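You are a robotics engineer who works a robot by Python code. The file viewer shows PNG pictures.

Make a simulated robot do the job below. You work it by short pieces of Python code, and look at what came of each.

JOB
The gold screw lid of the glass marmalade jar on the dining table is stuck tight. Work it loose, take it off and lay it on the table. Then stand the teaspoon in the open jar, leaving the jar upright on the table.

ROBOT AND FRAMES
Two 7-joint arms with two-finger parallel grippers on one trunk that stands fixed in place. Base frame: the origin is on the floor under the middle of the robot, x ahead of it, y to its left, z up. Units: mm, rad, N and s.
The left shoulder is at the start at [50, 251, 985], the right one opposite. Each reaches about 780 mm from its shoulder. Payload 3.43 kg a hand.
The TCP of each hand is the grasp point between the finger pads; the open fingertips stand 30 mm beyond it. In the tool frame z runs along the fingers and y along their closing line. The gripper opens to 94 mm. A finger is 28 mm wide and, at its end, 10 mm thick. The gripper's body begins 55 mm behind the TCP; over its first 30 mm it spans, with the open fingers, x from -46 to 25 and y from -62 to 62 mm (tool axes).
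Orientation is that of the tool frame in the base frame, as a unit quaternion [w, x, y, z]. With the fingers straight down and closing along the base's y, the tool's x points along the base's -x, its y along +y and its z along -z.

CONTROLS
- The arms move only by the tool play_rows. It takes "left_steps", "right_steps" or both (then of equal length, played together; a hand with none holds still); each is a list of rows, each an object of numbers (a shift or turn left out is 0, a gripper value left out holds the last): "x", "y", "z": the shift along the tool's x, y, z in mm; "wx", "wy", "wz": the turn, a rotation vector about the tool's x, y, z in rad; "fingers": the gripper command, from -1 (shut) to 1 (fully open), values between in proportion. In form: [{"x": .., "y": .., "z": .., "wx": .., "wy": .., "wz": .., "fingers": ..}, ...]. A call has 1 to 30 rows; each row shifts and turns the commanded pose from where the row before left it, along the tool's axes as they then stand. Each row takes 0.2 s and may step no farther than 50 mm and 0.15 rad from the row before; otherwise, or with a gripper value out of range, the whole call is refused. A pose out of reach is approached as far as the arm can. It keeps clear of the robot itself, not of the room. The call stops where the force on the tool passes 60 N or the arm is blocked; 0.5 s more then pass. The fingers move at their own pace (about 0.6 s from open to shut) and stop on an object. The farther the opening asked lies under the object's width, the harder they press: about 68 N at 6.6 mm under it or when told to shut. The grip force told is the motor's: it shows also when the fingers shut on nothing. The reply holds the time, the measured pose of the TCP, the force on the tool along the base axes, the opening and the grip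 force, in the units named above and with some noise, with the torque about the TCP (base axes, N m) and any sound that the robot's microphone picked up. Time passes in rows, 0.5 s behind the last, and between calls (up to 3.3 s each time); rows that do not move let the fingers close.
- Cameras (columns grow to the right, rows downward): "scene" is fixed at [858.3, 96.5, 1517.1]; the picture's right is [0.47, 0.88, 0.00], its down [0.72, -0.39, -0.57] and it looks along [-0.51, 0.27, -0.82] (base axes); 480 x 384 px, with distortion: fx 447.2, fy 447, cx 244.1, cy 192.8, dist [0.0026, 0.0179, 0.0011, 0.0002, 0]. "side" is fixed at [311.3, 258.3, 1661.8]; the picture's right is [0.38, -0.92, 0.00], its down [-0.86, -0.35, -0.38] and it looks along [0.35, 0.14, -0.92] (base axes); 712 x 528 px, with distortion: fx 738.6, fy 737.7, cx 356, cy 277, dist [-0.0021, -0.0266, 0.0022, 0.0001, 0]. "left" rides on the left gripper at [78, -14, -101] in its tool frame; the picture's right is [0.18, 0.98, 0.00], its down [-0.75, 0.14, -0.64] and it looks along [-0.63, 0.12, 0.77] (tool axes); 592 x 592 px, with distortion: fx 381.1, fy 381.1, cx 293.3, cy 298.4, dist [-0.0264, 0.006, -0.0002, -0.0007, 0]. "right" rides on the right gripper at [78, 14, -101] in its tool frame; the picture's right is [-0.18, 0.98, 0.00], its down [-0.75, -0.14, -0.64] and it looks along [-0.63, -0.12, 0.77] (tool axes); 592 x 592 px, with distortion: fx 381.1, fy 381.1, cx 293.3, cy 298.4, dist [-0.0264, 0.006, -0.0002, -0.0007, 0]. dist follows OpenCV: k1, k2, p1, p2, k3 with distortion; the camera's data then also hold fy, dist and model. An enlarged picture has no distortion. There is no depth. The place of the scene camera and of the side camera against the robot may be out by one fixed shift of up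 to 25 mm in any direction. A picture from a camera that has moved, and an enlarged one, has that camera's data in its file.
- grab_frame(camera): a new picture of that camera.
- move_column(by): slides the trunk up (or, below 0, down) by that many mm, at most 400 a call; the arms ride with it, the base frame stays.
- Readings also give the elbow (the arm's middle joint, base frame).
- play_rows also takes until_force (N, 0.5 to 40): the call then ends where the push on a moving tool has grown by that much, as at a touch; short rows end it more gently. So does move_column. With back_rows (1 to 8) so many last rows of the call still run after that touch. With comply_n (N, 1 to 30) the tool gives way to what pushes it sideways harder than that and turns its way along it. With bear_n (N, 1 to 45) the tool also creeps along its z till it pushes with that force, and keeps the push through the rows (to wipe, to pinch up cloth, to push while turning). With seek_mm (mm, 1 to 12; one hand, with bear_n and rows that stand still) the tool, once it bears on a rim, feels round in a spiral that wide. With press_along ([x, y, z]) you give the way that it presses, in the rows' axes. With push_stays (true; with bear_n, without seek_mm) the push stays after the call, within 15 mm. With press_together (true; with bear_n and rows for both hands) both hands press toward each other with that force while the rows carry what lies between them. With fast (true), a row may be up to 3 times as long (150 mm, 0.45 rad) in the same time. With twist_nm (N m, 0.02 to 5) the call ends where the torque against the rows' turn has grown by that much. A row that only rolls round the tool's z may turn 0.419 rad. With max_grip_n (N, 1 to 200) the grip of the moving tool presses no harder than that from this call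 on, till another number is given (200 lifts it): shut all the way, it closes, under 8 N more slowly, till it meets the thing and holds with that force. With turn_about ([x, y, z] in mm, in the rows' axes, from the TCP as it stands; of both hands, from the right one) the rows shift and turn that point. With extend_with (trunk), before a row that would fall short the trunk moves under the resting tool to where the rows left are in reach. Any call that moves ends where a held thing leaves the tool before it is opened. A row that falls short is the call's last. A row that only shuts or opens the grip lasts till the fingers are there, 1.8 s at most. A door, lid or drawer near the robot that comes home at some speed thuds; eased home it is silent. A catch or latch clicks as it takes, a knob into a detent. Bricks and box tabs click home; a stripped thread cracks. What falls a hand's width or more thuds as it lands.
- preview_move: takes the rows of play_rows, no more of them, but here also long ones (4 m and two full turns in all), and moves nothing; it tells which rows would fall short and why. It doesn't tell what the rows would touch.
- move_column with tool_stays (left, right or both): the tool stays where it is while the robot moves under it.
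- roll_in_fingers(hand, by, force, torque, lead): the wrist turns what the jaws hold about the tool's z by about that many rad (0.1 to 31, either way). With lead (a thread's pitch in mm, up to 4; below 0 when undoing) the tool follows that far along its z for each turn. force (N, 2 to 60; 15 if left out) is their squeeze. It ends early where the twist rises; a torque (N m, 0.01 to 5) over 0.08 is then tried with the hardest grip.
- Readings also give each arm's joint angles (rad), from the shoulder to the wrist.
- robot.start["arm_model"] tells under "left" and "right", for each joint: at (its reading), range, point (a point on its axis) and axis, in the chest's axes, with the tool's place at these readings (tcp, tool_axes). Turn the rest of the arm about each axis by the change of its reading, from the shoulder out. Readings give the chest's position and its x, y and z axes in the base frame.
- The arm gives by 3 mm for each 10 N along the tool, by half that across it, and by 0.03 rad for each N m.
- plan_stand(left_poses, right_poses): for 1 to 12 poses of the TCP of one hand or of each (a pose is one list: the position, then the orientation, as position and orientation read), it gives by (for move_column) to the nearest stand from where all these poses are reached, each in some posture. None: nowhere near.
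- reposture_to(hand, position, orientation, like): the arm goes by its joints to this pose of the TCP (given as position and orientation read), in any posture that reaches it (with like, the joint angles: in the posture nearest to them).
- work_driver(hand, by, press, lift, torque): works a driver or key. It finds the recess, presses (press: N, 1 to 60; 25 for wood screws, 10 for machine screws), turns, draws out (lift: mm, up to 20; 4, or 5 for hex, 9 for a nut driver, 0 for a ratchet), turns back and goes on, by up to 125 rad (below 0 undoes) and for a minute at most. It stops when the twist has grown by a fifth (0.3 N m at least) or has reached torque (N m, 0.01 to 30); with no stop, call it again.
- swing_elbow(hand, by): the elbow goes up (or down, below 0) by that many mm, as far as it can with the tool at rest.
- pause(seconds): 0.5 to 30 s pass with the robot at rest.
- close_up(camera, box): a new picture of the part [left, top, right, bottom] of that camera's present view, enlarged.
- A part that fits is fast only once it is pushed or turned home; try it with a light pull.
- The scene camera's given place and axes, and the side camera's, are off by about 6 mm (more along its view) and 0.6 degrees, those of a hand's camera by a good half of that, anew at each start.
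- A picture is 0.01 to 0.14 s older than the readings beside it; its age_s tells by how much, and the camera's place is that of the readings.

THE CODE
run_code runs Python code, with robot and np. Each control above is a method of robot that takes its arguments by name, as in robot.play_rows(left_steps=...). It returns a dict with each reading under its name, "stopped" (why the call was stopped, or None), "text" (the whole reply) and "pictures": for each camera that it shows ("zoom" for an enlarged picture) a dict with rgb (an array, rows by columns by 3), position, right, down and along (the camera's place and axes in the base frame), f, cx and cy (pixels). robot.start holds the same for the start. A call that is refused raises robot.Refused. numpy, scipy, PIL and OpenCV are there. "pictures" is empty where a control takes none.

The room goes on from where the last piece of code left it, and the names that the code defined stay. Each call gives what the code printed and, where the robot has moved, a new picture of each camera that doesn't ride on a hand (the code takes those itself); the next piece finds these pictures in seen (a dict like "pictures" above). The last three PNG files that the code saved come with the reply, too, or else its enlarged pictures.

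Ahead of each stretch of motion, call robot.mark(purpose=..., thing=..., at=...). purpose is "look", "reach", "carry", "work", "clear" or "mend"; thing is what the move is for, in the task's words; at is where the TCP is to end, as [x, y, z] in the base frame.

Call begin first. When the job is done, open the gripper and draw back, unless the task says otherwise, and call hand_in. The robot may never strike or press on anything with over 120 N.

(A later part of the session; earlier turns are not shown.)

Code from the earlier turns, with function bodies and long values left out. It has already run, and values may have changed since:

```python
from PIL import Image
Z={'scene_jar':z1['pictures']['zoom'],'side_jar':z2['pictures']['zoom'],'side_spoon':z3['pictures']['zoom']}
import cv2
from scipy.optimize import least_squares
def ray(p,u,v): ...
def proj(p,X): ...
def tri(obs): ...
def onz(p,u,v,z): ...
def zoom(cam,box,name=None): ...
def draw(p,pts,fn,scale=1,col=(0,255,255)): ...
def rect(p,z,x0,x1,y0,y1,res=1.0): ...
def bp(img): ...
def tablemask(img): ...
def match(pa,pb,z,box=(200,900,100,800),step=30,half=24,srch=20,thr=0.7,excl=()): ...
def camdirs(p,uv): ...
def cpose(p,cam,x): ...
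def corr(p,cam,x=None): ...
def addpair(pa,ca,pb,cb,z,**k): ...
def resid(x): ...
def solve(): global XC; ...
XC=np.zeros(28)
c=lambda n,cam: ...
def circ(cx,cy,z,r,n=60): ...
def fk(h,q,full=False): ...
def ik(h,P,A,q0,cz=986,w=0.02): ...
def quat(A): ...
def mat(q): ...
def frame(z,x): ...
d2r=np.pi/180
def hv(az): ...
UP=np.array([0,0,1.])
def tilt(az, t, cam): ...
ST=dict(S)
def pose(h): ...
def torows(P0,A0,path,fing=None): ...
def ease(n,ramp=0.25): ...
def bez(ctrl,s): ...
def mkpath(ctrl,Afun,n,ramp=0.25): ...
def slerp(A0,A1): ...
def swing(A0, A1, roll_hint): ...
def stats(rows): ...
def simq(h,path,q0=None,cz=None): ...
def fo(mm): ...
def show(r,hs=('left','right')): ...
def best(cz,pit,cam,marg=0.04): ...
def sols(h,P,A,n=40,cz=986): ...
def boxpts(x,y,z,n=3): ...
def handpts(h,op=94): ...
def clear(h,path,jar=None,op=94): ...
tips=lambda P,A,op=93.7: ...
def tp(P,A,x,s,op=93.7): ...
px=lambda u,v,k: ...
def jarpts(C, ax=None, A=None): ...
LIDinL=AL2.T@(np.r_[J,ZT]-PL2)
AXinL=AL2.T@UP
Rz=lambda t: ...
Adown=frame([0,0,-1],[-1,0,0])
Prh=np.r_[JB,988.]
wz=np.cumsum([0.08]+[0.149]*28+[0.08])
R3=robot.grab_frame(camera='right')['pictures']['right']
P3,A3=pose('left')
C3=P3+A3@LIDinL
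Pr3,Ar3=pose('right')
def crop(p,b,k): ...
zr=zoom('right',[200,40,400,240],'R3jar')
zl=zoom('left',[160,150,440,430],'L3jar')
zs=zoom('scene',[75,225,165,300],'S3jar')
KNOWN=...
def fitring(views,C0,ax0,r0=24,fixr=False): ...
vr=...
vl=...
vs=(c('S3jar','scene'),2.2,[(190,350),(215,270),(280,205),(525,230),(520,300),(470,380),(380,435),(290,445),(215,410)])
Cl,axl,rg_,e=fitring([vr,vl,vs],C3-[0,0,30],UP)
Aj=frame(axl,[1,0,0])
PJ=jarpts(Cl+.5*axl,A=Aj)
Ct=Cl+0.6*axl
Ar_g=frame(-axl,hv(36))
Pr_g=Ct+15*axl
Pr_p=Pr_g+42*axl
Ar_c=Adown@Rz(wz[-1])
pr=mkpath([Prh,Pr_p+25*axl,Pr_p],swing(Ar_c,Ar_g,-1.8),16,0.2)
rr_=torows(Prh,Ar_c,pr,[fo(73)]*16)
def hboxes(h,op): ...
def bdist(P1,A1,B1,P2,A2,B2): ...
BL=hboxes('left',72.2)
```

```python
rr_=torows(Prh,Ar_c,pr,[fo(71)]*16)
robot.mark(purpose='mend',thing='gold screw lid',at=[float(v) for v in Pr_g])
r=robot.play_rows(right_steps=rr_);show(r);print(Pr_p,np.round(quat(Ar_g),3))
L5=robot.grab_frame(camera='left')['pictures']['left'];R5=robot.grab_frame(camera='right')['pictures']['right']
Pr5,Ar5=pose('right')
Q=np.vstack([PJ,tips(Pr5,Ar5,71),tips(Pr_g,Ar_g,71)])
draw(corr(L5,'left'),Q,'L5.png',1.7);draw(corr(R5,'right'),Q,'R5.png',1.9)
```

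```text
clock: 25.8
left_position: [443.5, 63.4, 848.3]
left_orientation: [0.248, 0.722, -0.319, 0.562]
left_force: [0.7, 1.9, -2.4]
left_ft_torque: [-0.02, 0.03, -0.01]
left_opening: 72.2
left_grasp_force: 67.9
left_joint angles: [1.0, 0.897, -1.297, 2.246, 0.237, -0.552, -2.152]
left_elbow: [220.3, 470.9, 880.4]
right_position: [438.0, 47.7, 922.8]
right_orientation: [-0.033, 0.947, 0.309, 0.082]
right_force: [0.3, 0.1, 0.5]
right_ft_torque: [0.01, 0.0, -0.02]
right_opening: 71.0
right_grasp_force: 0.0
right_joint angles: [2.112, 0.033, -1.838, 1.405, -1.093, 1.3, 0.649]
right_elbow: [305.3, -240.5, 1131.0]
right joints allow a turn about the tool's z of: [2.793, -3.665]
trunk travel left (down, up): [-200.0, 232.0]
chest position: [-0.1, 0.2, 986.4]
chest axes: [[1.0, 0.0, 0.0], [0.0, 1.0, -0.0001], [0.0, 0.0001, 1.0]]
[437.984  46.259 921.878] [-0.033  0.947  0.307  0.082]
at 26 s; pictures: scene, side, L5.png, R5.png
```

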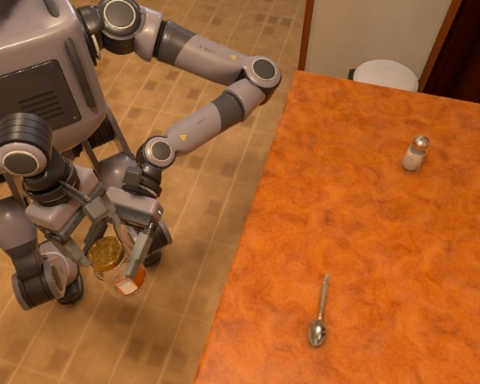

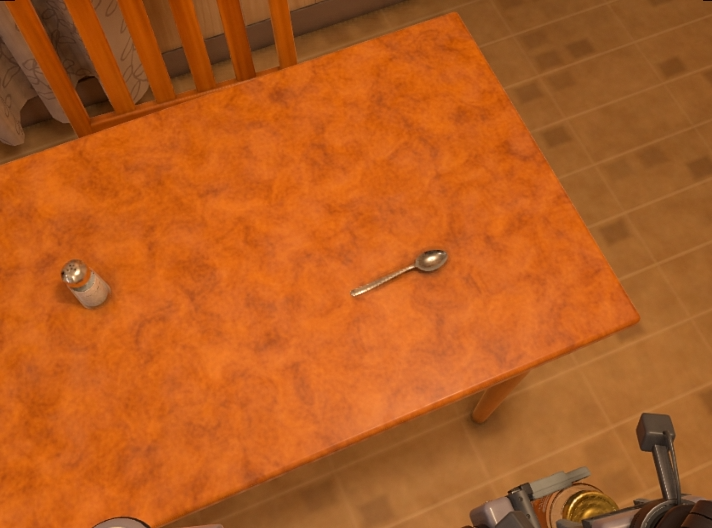

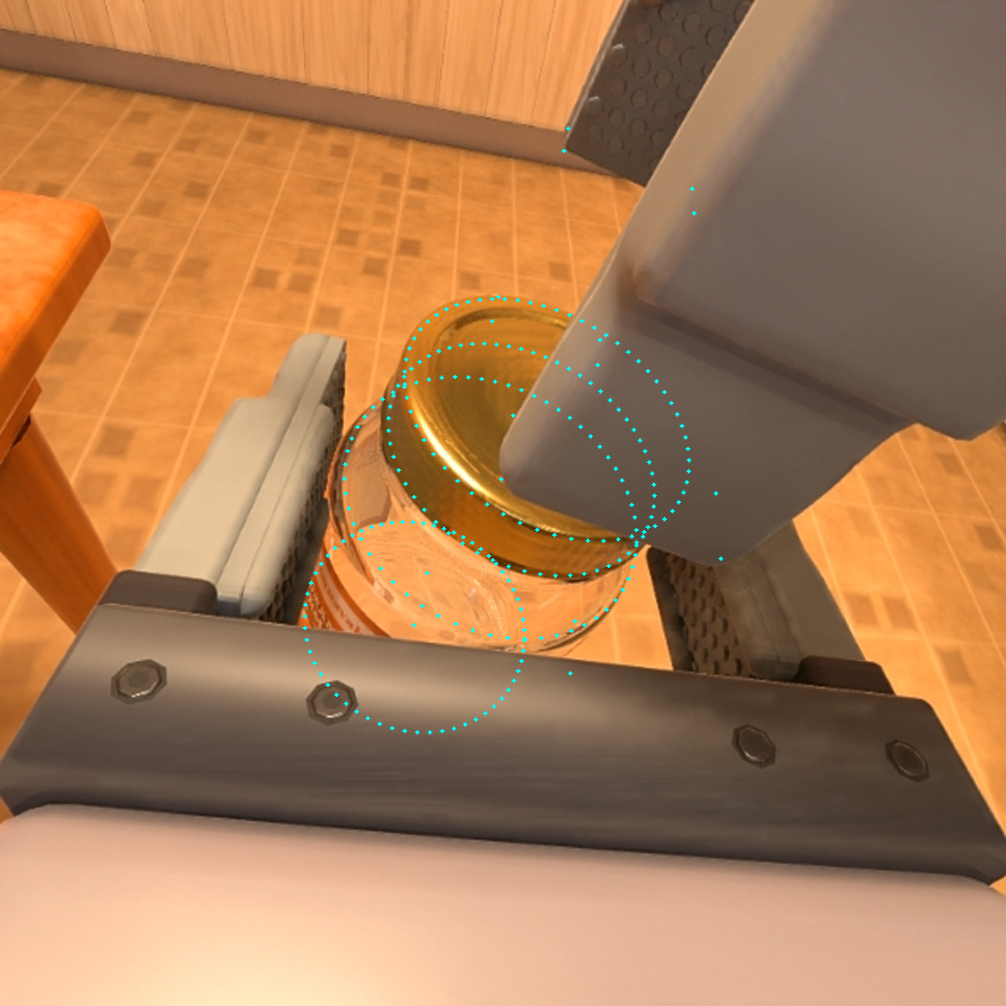

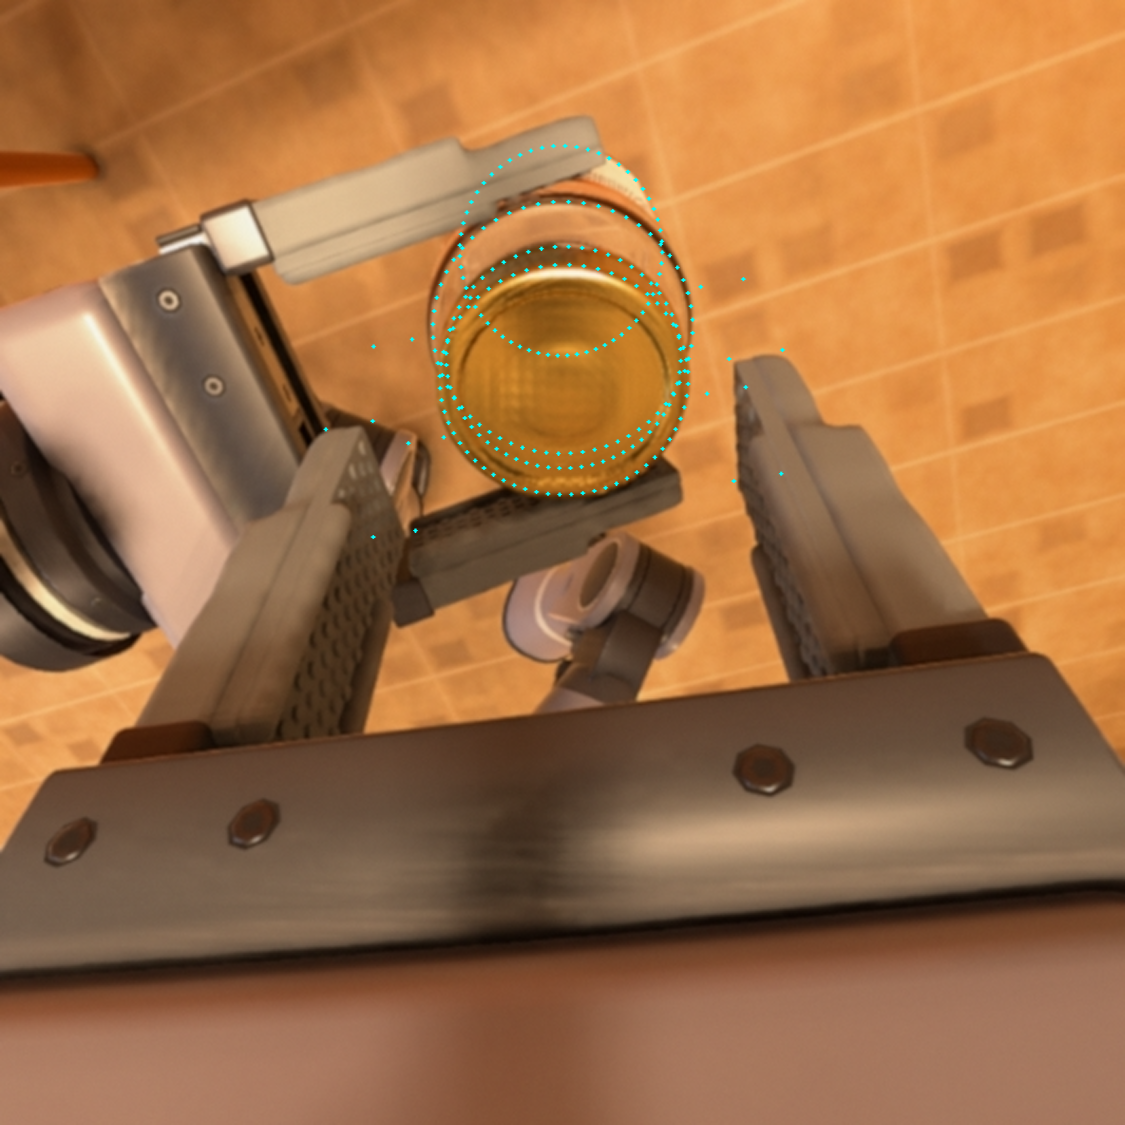

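```python
pr=mkpath([Pr5,Pr_g+20*axl,Pr_g],slerp(Ar5,Ar_g),5,0.3)
robot.mark(purpose='mend',thing='gold screw lid',at=[float(v) for v in Pr_g])
r=robot.play_rows(right_steps=torows(Pr5,Ar5,pr),until_force=4)
print(r['stopped'],r['right_position'],r['right_force'],r['left_force'],Pr_g)
if r['stopped'] is None and np.linalg.norm(np.array(r['right_position'])-Pr_g)<2.5:
    r=robot.play_rows(right_steps=[{'fingers':-1},{},{}])
show(r)
L6=robot.grab_frame(camera='left')['pictures']['left'];R6=robot.grab_frame(camera='right')['pictures']['right']
draw(corr(L6,'left'),PJ,'L6.png',1.5);draw(corr(R6,'right'),PJ,'R6.png',1.9)
```

```text
None [443.6, 50.6, 880.4] [-0.5, -0.4, -0.2] [0.0, -0.4, -1.7] [443.663  51.017 880.537]
clock: 29.8
left_position: [443.6, 63.4, 848.2]
left_orientation: [0.248, 0.722, -0.319, 0.562]
left_force: [0.4, 0.4, -3.0]
left_mean force: [0.0, 0.26, -2.06]
left_ft_torque: [0.02, 0.04, 0.02]
left_opening: 72.2
left_grasp_force: 68.6
left_joint angles: [1.0, 0.897, -1.299, 2.246, 0.236, -0.55, -2.152]
left_elbow: [220.3, 470.9, 880.4]
right_position: [444.0, 50.5, 880.0]
right_orientation: [-0.032, 0.948, 0.305, 0.082]
right_force: [0.0, -1.3, -0.3]
right_mean force: [0.1, -0.1, 0.08]
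right_ft_torque: [0.03, 0.03, 0.04]
right_opening: 59.3
right_grasp_force: 67.9
right_joint angles: [2.058, 0.01, -1.908, 1.419, -1.129, 1.211, 0.672]
right_elbow: [317.1, -234.1, 1121.6]
right joints allow a turn about the tool's z of: [2.618, -3.665]
trunk travel left (down, up): [-200.0, 232.0]
chest position: [-0.0, 0.1, 986.7]
chest axes: [[1.0, 0.0, -0.0001], [0.0, 1.0, 0.0], [0.0001, 0.0, 1.0]]
at 30 s; pictures: scene, side, L6.png, R6.png
```

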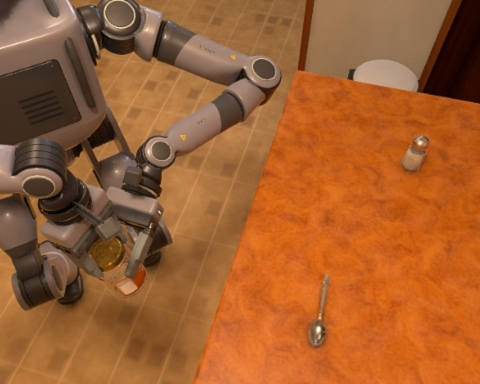

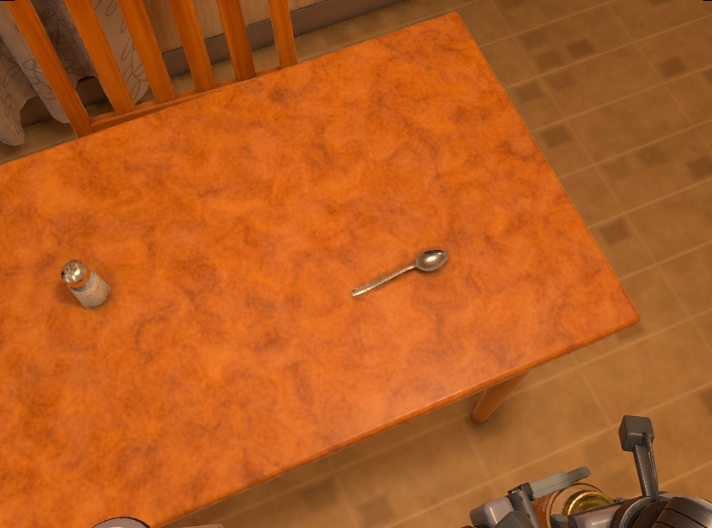

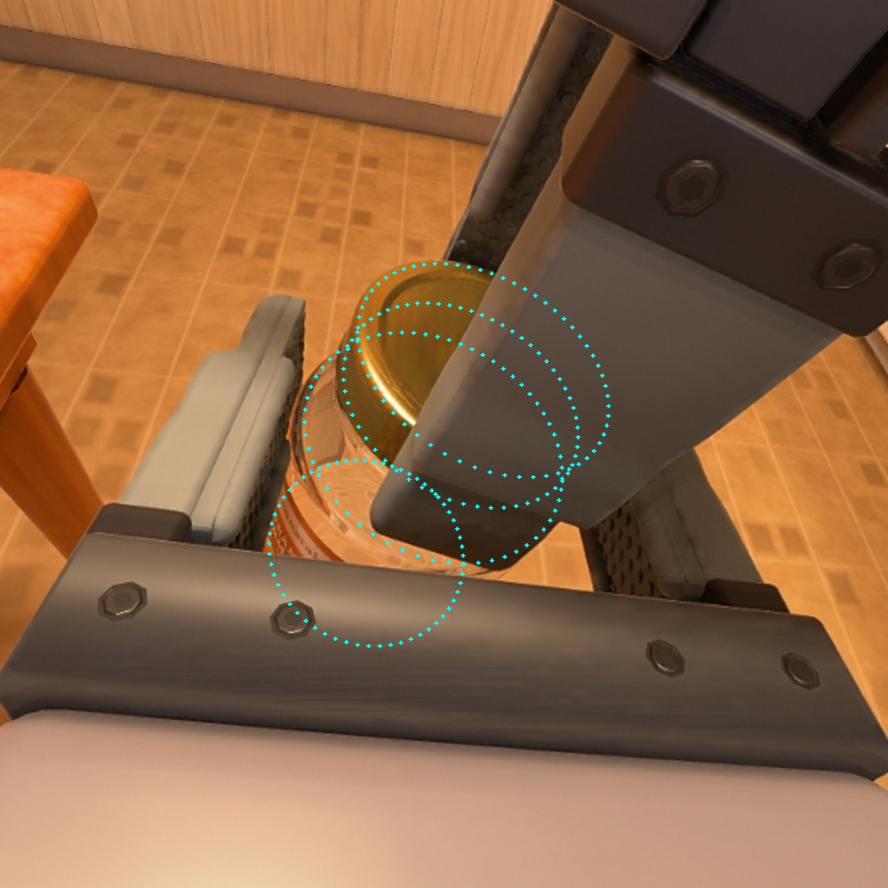

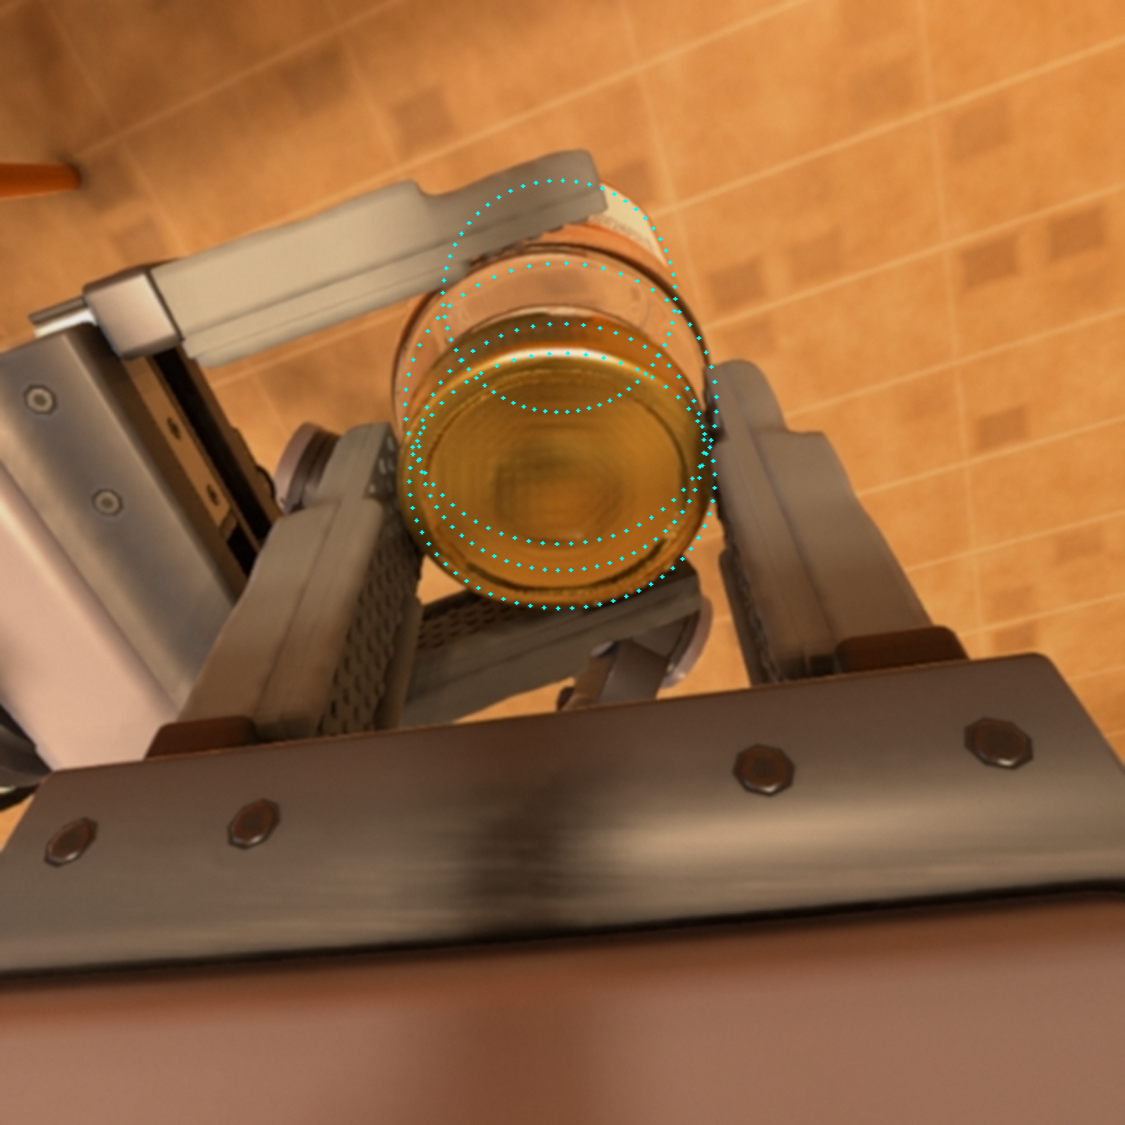

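```python
r=robot.play_rows(right_steps=[{'z':-2},{'z':-2},{},{},{},{},{}]);show(r)
R7=robot.grab_frame(camera='right')['pictures']['right']
Image.fromarray(np.hstack([crop(R6,[170,70,430,350],2.5),crop(R7,[170,70,430,350],2.5)])).save('c7.png')
```

```text
clock: 33.6
left_position: [444.1, 63.2, 850.1]
left_orientation: [0.25, 0.72, -0.319, 0.563]
left_force: [-0.5, 0.1, 3.0]
left_mean force: [-0.77, 0.09, 3.05]
left_ft_torque: [-0.01, 0.02, 0.02]
left_opening: 72.2
left_grasp_force: 68.4
left_joint angles: [1.002, 0.897, -1.295, 2.25, 0.237, -0.552, -2.15]
left_elbow: [222.9, 471.8, 882.2]
right_position: [443.3, 49.9, 883.0]
right_orientation: [-0.031, 0.948, 0.305, 0.082]
right_force: [0.3, -1.1, -5.2]
right_mean force: [0.66, -0.09, -4.9]
right_ft_torque: [-0.01, -0.01, 0.01]
right_opening: 59.3
right_grasp_force: 67.5
right_joint angles: [2.061, 0.01, -1.904, 1.419, -1.127, 1.215, 0.672]
right_elbow: [314.0, -234.1, 1120.2]
right joints allow a turn about the tool's z of: [2.618, -3.665]
trunk travel left (down, up): [-200.0, 232.0]
chest position: [-0.0, 0.1, 986.7]
chest axes: [[1.0, 0.0, -0.0001], [0.0, 1.0, 0.0], [0.0001, 0.0, 1.0]]
at 34 s; pictures: scene, side, c7.png
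```

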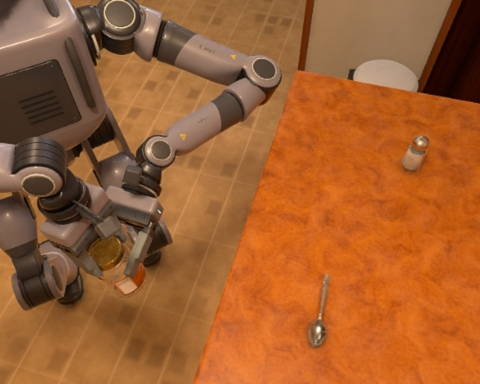

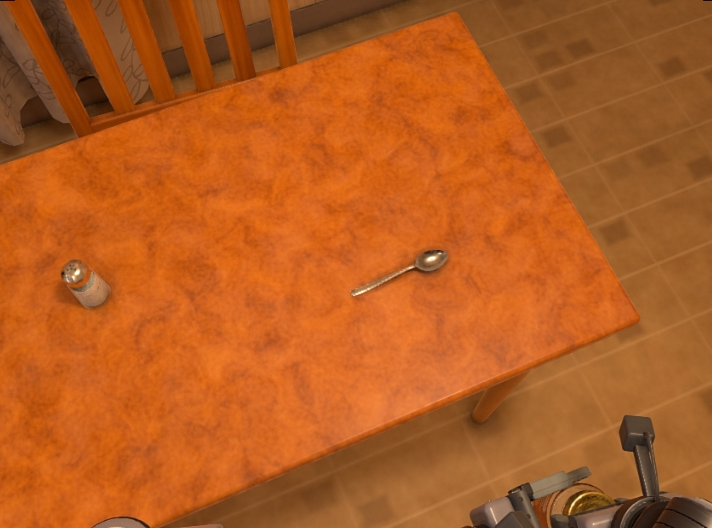

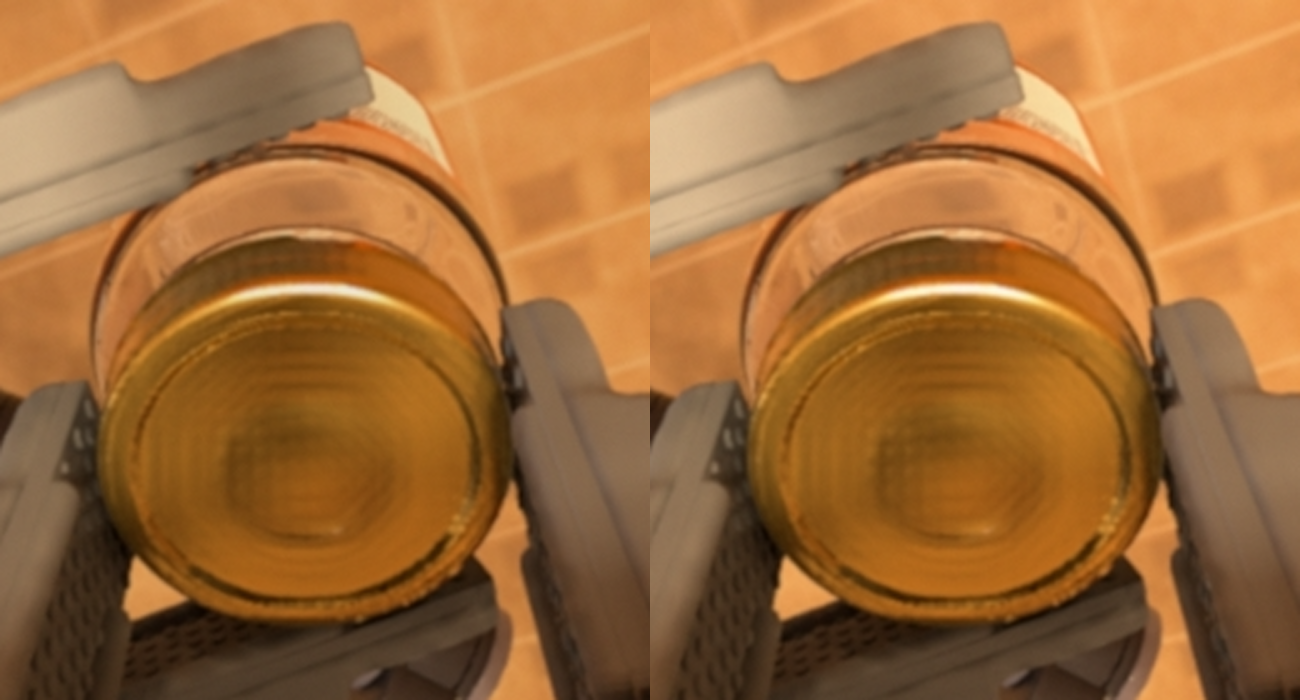

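```python
Pr7,Ar7=pose('right');Pl7,Al7=pose('left')
axj=-Ar7[:,2];Ctop=Pr7-15*axj+0.7*axj
hz=Al7[:,2]-axj*(Al7[:,2]@axj);hz/=np.linalg.norm(hz)
pit=13*d2r
Al_n=frame(hz*np.cos(pit)-axj*np.sin(pit),axj);Pl_n=Ctop-56*axj-8*Al_n[:,2]
Pl_c=np.array([443.6,63.4,848.2]);Al_c=mat([0.248,0.722,-0.319,0.562])
pl=mkpath([Pl_c,Pl_n],slerp(Al_c,Al_n),5,0.35)
rl=[{'fingers':1}]+torows(Pl_c,Al_c,pl)
print(Pl_n,stats(rl))
print([bdist(Pr7,Ar7,hboxes('right',59.3),P,A,hboxes('left',94)) for P,A in pl])
print('sweep',[bdist(Pr7,Ar7@Rz(-t),hboxes('right',72),Pl_n,Al_n,hboxes('left',72.5))[0] for t in np.arange(0,6.3,0.4)])
print(simq('left',pl)[-1].round(2))
pv=robot.preview_move(left_steps=rl)['text'];print(pv)
if 'every row' in pv:
    robot.mark(purpose='mend',thing='marmalade jar',at=[float(v) for v in Pl_n])
    r=robot.play_rows(left_steps=rl);show(r)
    L8=robot.grab_frame(camera='left')['pictures']['left'];R8=robot.grab_frame(camera='right')['pictures']['right']
    Pr8,Ar8=pose('right');PJ8=jarpts(Pr8+15*Ar8[:,2],A=frame(-Ar8[:,2],[1,0,0]))
    draw(corr(L8,'left'),PJ8,'L8.png',1.5);draw(corr(R8,'right'),PJ8,'R8.png',1.7)
```

```text
[447.691  63.363 815.527] (6, np.float64(10.0), np.float64(0.056))
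[(np.float64(11.1), 1, 6), (np.float64(13.3), 1, 6), (np.float64(15.0), 0, 6), (np.float64(14.9), 0, 6), (np.float64(14.8), 0, 6)]
sweep [np.float64(8.6), np.float64(7.4), np.float64(11.9), np.float64(18.0), np.float64(21.7), np.float64(18.6), np.float64(13.7), np.float64(7.7), np.float64(9.3), np.float64(7.6), np.float64(13.2), np.float64(18.5), np.float64(21.9), np.float64(18.1), np.float64(12.4), np.float64(7.5)]
[ 0.91  0.88 -1.32  2.18  0.04 -0.46 -2.24  0.  ]
every row is in reach
clock: 38.0
left_position: [448.6, 63.7, 815.2]
left_orientation: [0.204, 0.679, -0.383, 0.593]
left_force: [0.4, -0.2, -0.7]
left_ft_torque: [-0.01, -0.06, 0.01]
left_opening: 93.9
left_grasp_force: 0.1
left_joint angles: [0.915, 0.887, -1.323, 2.173, 0.038, -0.442, -2.236]
left_elbow: [213.2, 469.6, 866.2]
right_position: [443.7, 50.4, 884.1]
right_orientation: [-0.032, 0.948, 0.305, 0.081]
right_force: [-0.4, 0.1, -1.9]
right_ft_torque: [-0.02, 0.0, -0.01]
right_opening: 59.3
right_grasp_force: 67.3
right_joint angles: [2.061, 0.012, -1.902, 1.417, -1.126, 1.218, 0.67]
right_elbow: [317.5, -233.8, 1118.4]
left joints allow a turn about the tool's z of: [2.094, -4.363]
trunk travel left (down, up): [-200.0, 232.0]
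chest position: [-0.0, 0.1, 986.7]
chest axes: [[1.0, 0.0, -0.0001], [0.0, 1.0, 0.0], [0.0001, 0.0, 1.0]]
at 38 s; pictures: scene, side, L8.png, R8.png
```

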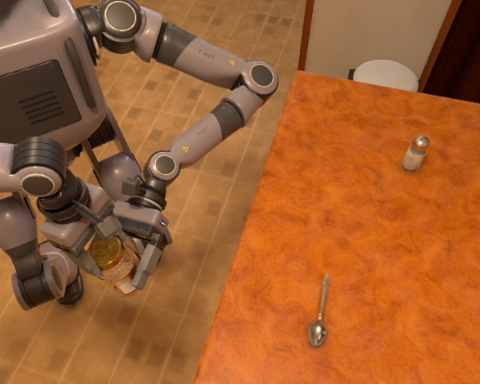

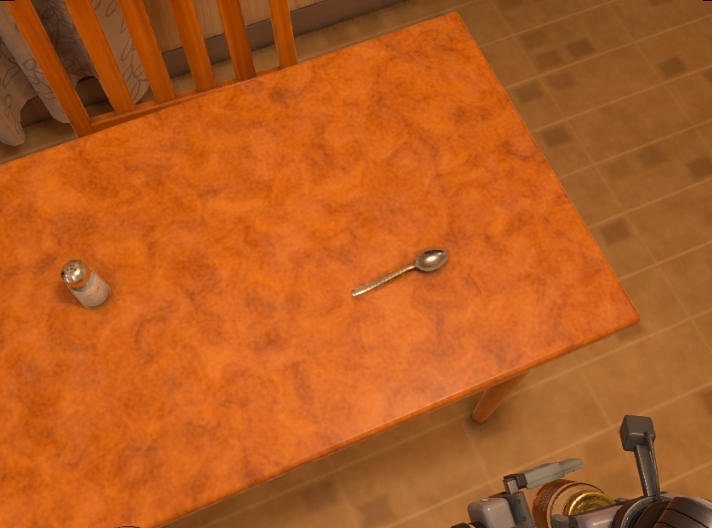

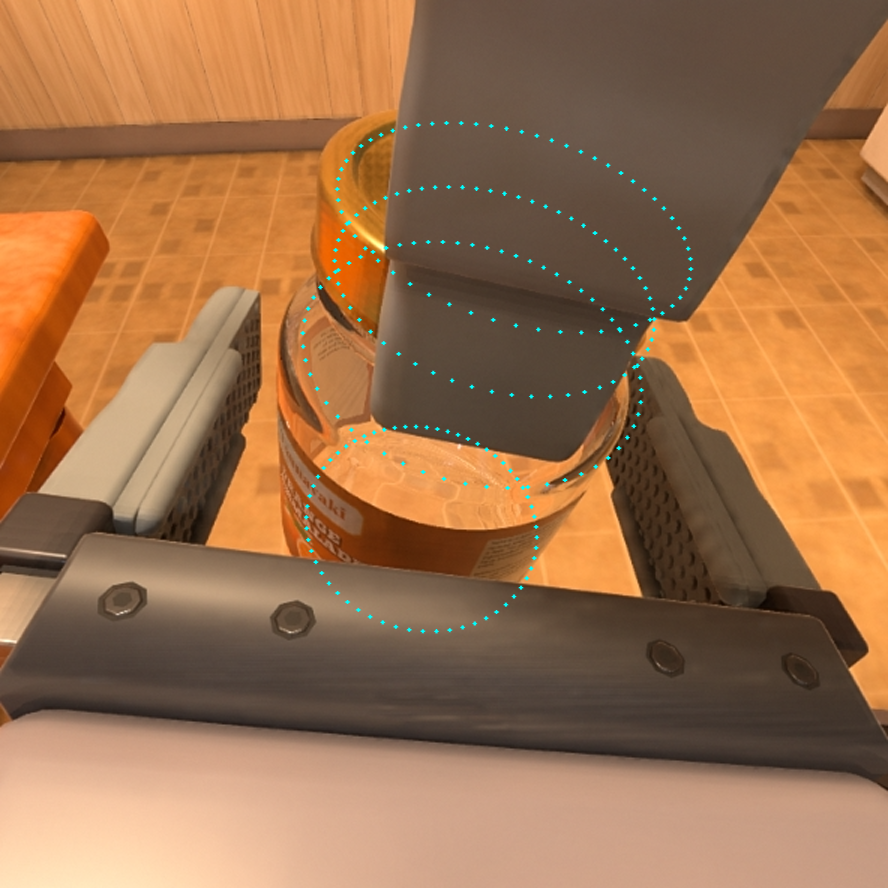

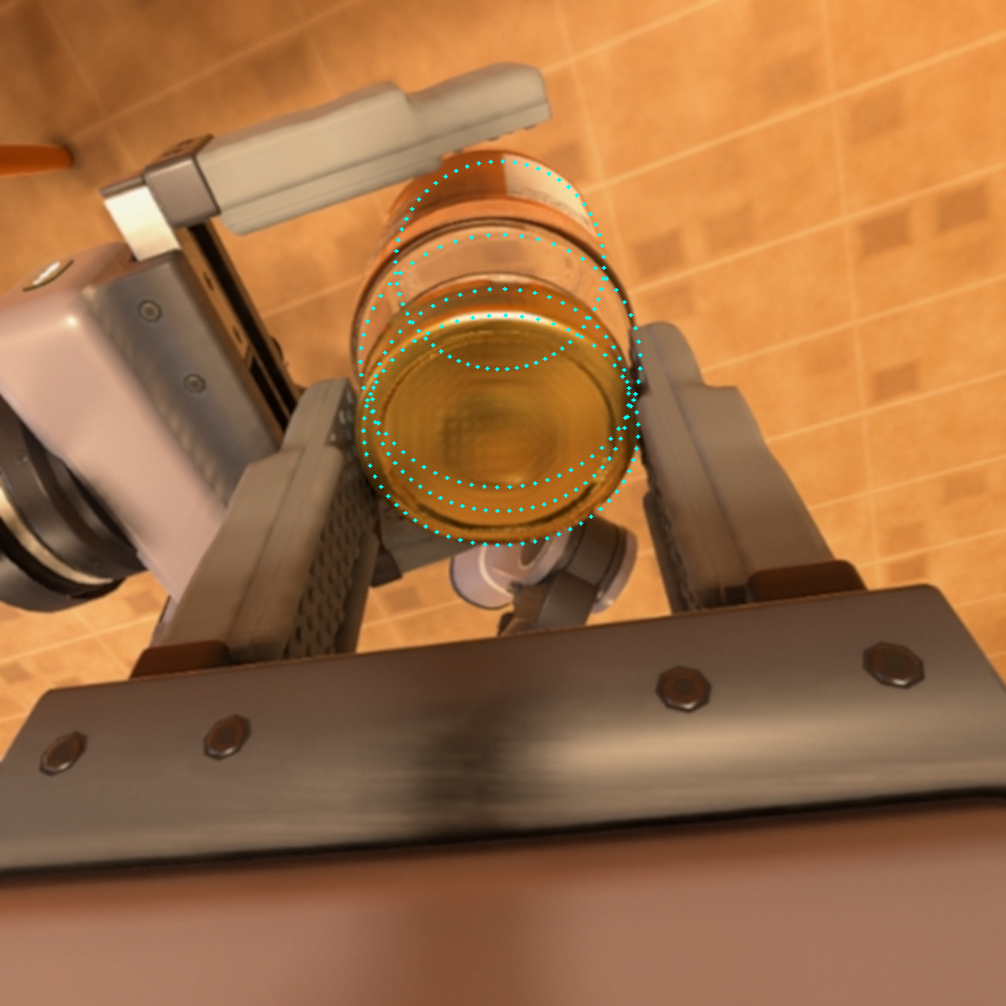

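```python
r=robot.play_rows(left_steps=[{'y':-1.0,'fingers':-1},{},{},{},{},{},{},{}]);show(r)
L9=robot.grab_frame(camera='left')['pictures']['left'];R9=robot.grab_frame(camera='right')['pictures']['right']
Pr9,Ar9=pose('right');Pl9,Al9=pose('left');PJ9=jarpts(Pr9+15*Ar9[:,2],A=frame(-Ar9[:,2],[1,0,0]))
print('lid in left',Al9.T@(Pr9+15*Ar9[:,2]-Pl9),Al9.T@-Ar9[:,2])
draw(corr(L9,'left'),PJ9,'L9.png',1.5);draw(corr(zoom('right',[170,60,430,340],'R9z'),'right'),PJ9,'R9.png',1.7)
```

```text
clock: 40.2
left_position: [450.1, 64.9, 815.6]
left_orientation: [0.203, 0.679, -0.384, 0.592]
left_force: [-0.5, 0.1, 0.9]
left_mean force: [-0.16, -0.38, 0.71]
left_ft_torque: [0.01, -0.03, 0.02]
left_opening: 73.3
left_grasp_force: 67.7
left_joint angles: [0.916, 0.887, -1.325, 2.171, 0.04, -0.44, -2.238]
left_elbow: [212.4, 469.8, 865.6]
right_position: [443.5, 50.4, 884.1]
right_orientation: [-0.032, 0.948, 0.305, 0.081]
right_force: [1.1, 0.4, -3.3]
right_mean force: [0.2, 0.09, -2.61]
right_ft_torque: [-0.03, 0.08, 0.0]
right_opening: 59.3
right_grasp_force: 68.2
right_joint angles: [2.063, 0.012, -1.902, 1.417, -1.126, 1.218, 0.67]
right_elbow: [317.5, -233.8, 1118.4]
left joints allow a turn about the tool's z of: [2.094, -4.363]
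trunk travel left (down, up): [-200.0, 232.0]
chest position: [-0.0, 0.1, 986.7]
chest axes: [[1.0, 0.0, -0.0001], [0.0, 1.0, 0.0], [0.0001, 0.0, 1.0]]
lid in left [55.152  1.88  -5.239] [ 0.975 -0.005 -0.22 ]
at 40 s; pictures: scene, side, L9.png, R9.png
```

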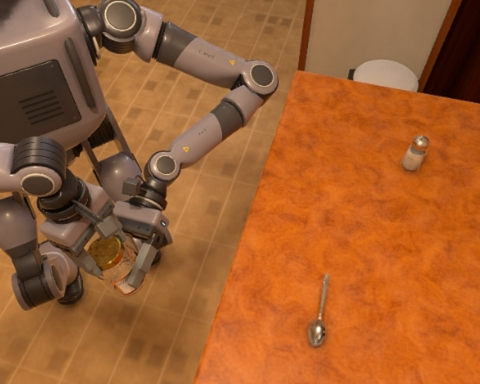

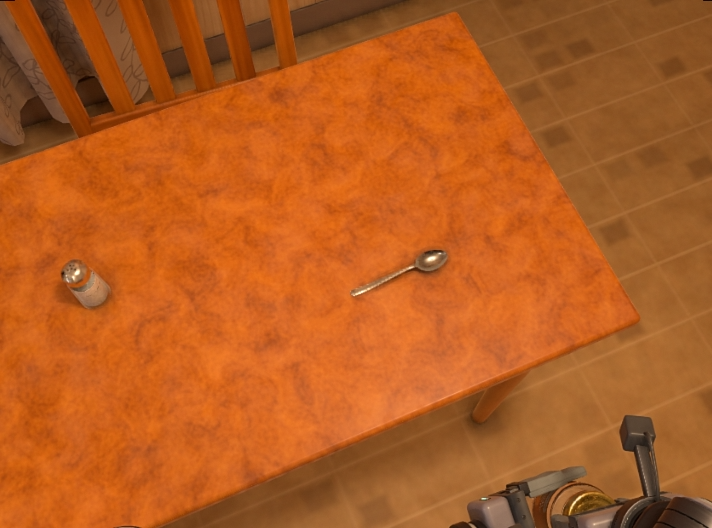

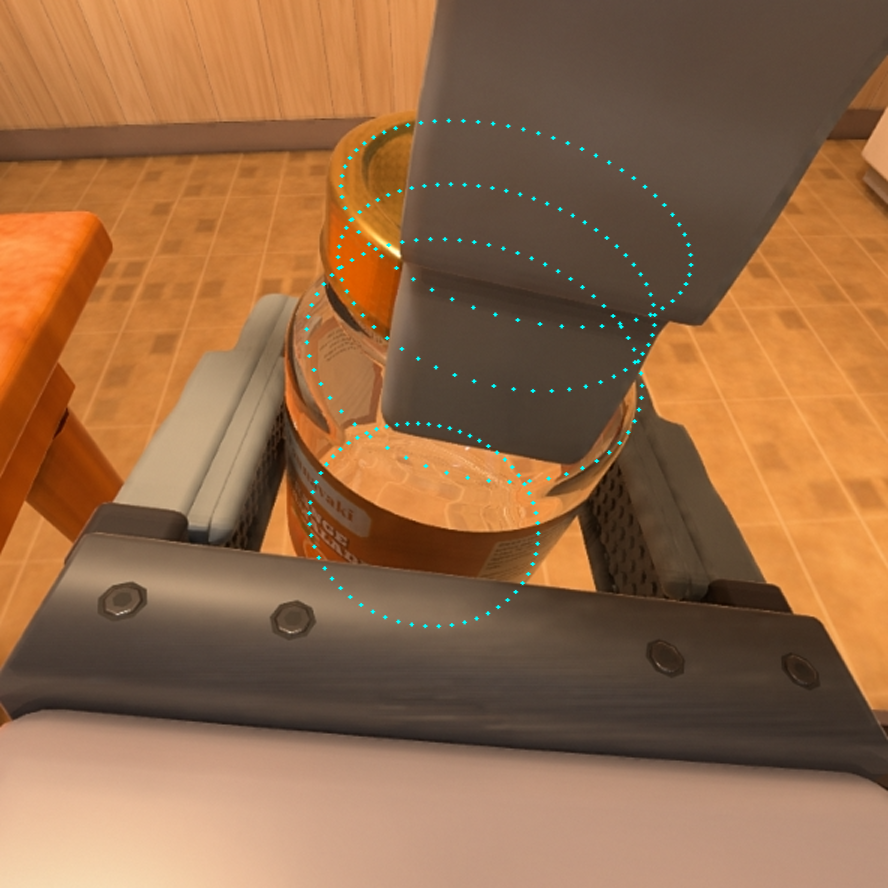

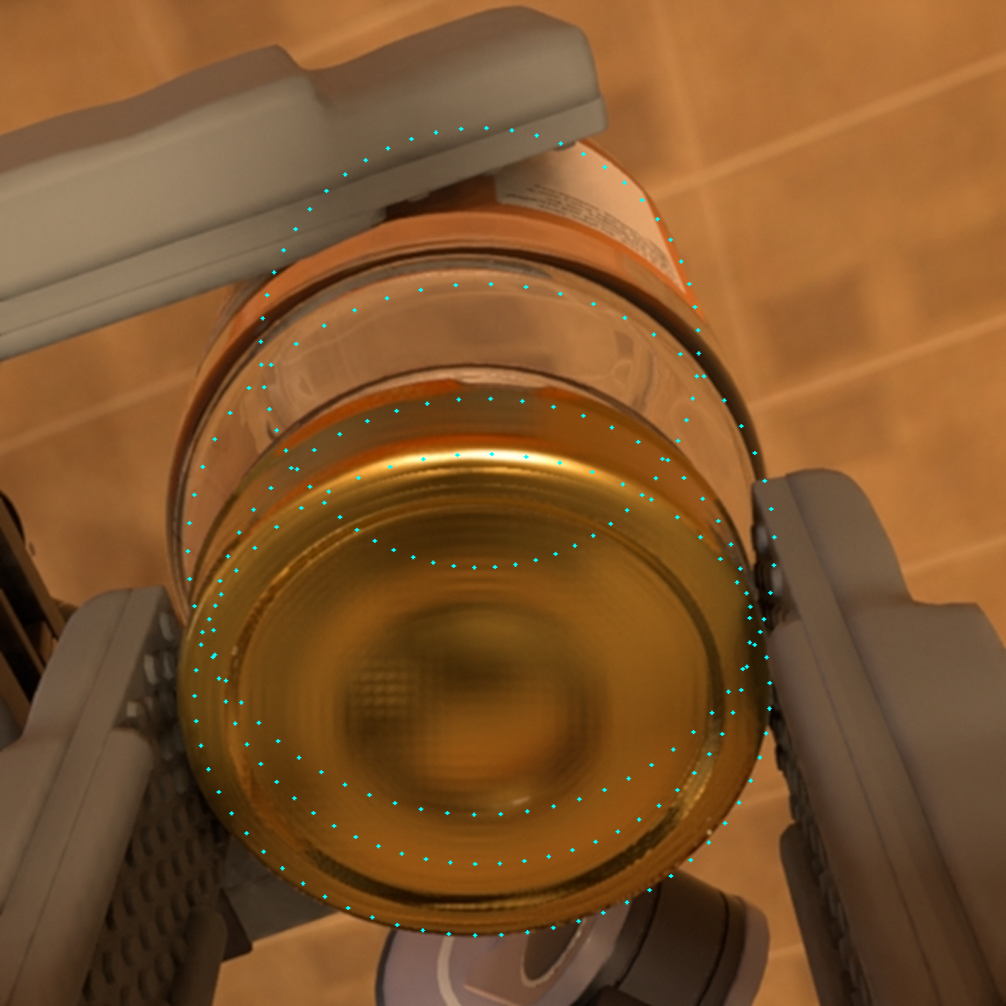

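```python
def brief(r):
    ST.update({k:v for k,v in r.items() if k not in('pictures','text')})
    Pr,Ar=pose('right');Pl,Al=pose('left')
    fr=np.array(r.get('right_mean force',r['right_force']));fl=np.array(r.get('left_mean force',r['left_force']))
    M=Ar9.T@Ar
    print('t',r['clock'],'stop',r['stopped'],'roll %.3f'%np.arctan2(M[1,0],M[0,0]),'j7',r['right_joint angles'][6],'| R force(tool9)',(Ar9.T@fr).round(1),'Mz %.2f'%(Ar[:,2]@r['right_ft_torque']),'| L force',(Ar9.T@fl).round(1),'L Mz %.2f'%(Ar[:,2]@r['left_ft_torque']),'| R in L',(Al.T@(Pr+15*Ar[:,2]-Pl)).round(1),'open',r['left_opening'],r['right_opening'])
    for l in r['text'].split('\n'):
        if 'sound' in l or 'heard' in l or 'stop' in l: print(l)
robot.mark(purpose='work',thing='gold screw lid',at=[float(v) for v in Pr9])
r=robot.play_rows(right_steps=[{'wz':-0.04,'z':0.8}]*6+[{}]*4,turn_about=[1.3,0,15],twist_nm=4.0);brief(r);print(r['text'])
L10=robot.grab_frame(camera='left')['pictures']['left'];R10=robot.grab_frame(camera='right')['pictures']['right']
Image.fromarray(np.vstack([np.hstack([crop(L9,[150,50,470,410],2),crop(L10,[150,50,470,410],2)]),np.hstack([crop(R9,[140,50,460,340],2),crop(R10,[140,50,460,340],2)])])).save('c10.png')
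```

```text
t 42.3 stop None roll -0.202 j7 0.475 | R force(tool9) [ 2.3 -2.  -3.4] Mz 1.18 | L force [-1.6  1.8 -0.1] L Mz -1.13 | R in L [55.5  0.5 -5.3] open 73.3 59.3
clock: 42.3
left_position: [450.5, 64.6, 813.5]
left_orientation: [0.194, 0.685, -0.372, 0.596]
left_force: [-1.3, -2.7, 0.4]
left_mean force: [-0.25, -2.36, -0.18]
left_ft_torque: [0.05, -0.1, 1.14]
left_opening: 73.3
left_grasp_force: 68.2
left_joint angles: [0.888, 0.873, -1.304, 2.18, 0.009, -0.489, -2.224]
left_elbow: [212.8, 465.5, 859.6]
right_position: [445.2, 50.9, 882.6]
right_orientation: [-0.024, 0.913, 0.399, 0.086]
right_force: [0.0, 1.8, 4.0]
right_mean force: [0.23, 2.6, 3.77]
right_ft_torque: [0.17, 0.04, -1.17]
right_opening: 59.3
right_grasp_force: 68.2
right_joint angles: [2.04, 0.019, -1.878, 1.417, -1.155, 1.232, 0.475]
right_elbow: [319.8, -238.5, 1114.6]
right joints allow a turn about the tool's z of: [2.967, -3.491]
trunk travel left (down, up): [-200.0, 232.0]
chest position: [-0.0, 0.1, 986.7]
chest axes: [[1.0, 0.0, -0.0002], [0.0, 1.0, 0.0], [0.0002, 0.0, 1.0]]
at 42 s; pictures: scene, side, c10.png
```

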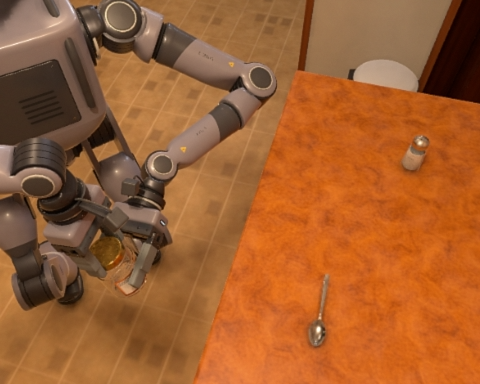

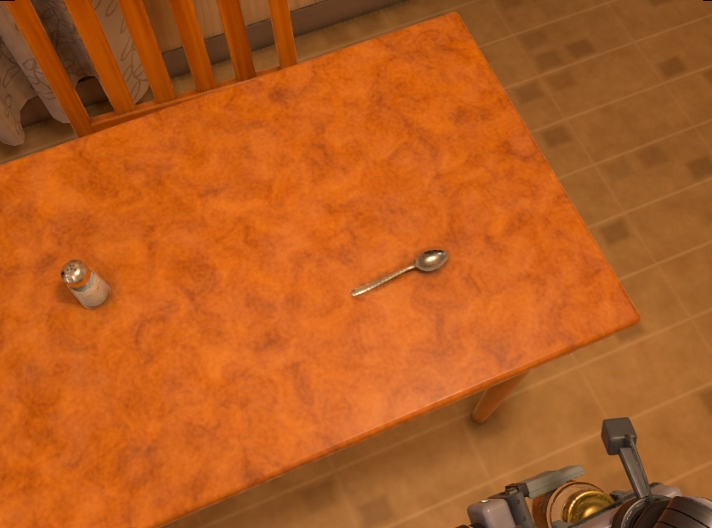

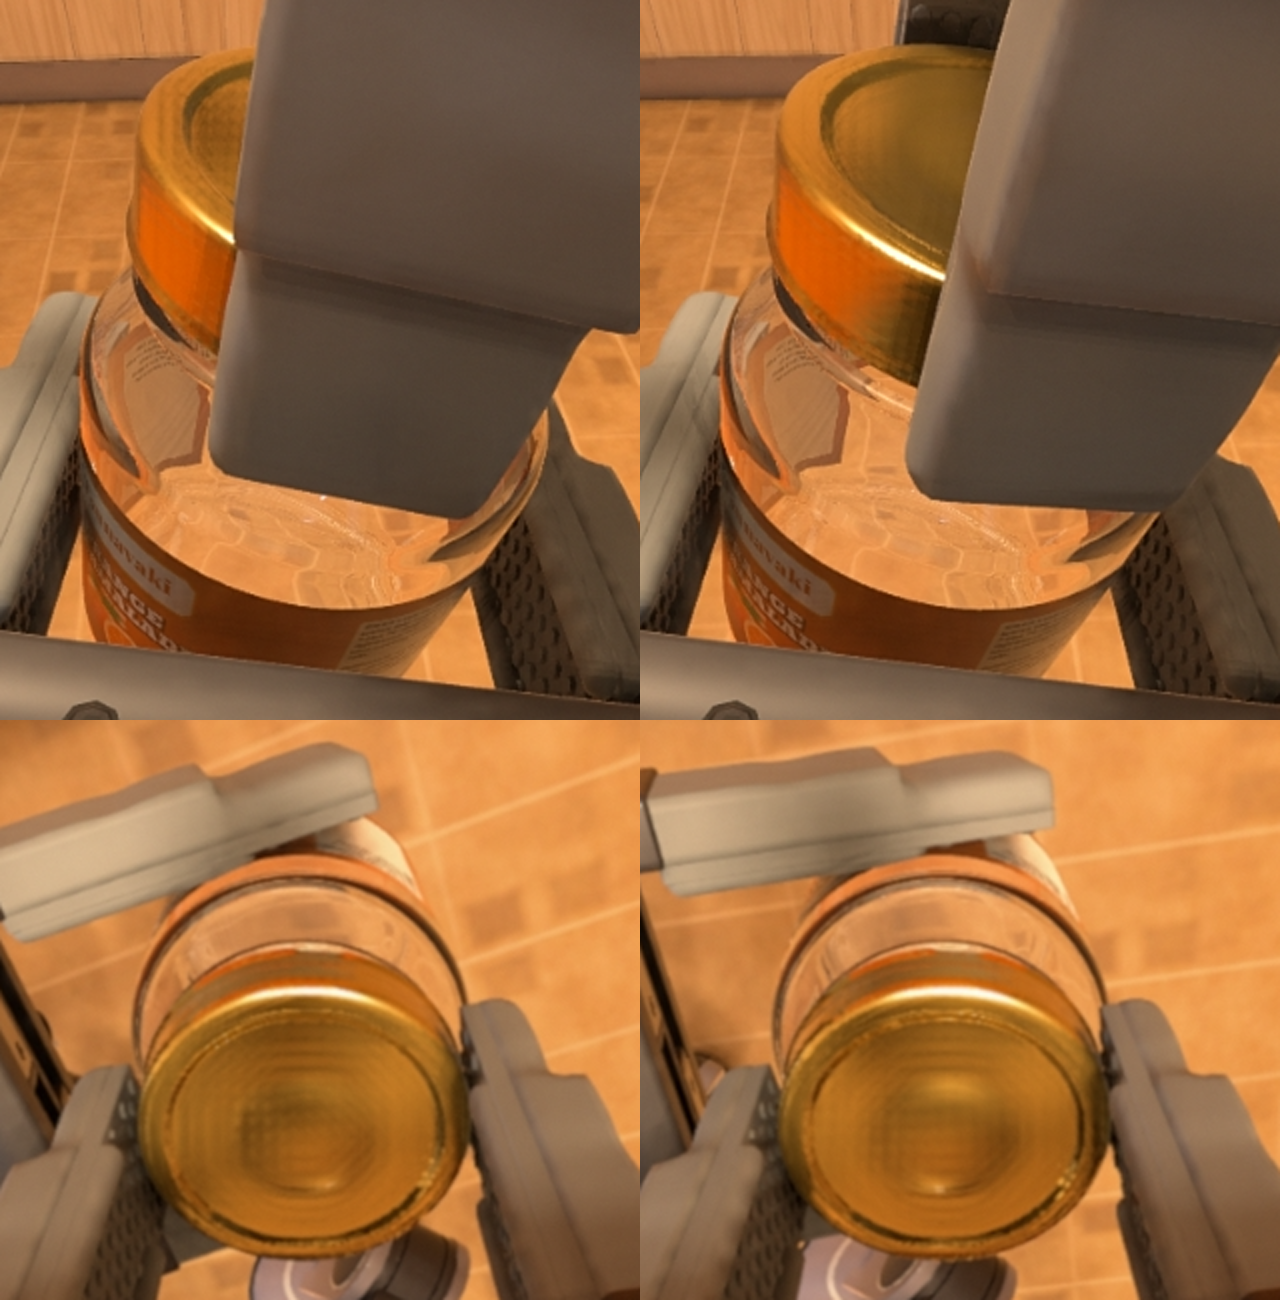

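```python
za=zoom('right',[190,150,400,340])
r=robot.play_rows(right_steps=[{'wz':-0.06}]*6+[{}]*2,turn_about=[1.3,0,15],twist_nm=3.0);brief(r)
zb=zoom('right',[190,150,400,340])
L11=robot.grab_frame(camera='left')['pictures']['left']
Image.fromarray(np.hstack([za['rgb'],zb['rgb']])).save('c11.png')
Image.fromarray(np.hstack([crop(L10,[150,50,470,410],2),crop(L11,[150,50,470,410],2)])).save('c11b.png')
```

```text
t 44.3 stop None roll -0.602 j7 0.096 | R force(tool9) [-0.5 -0.3 -5.5] Mz 0.06 | L force [1.3 0.1 1.8] L Mz -0.09 | R in L [56.2  2.8 -5.2] open 73.3 59.3
at 44 s; pictures: scene, side, c11.png, c11b.png
```

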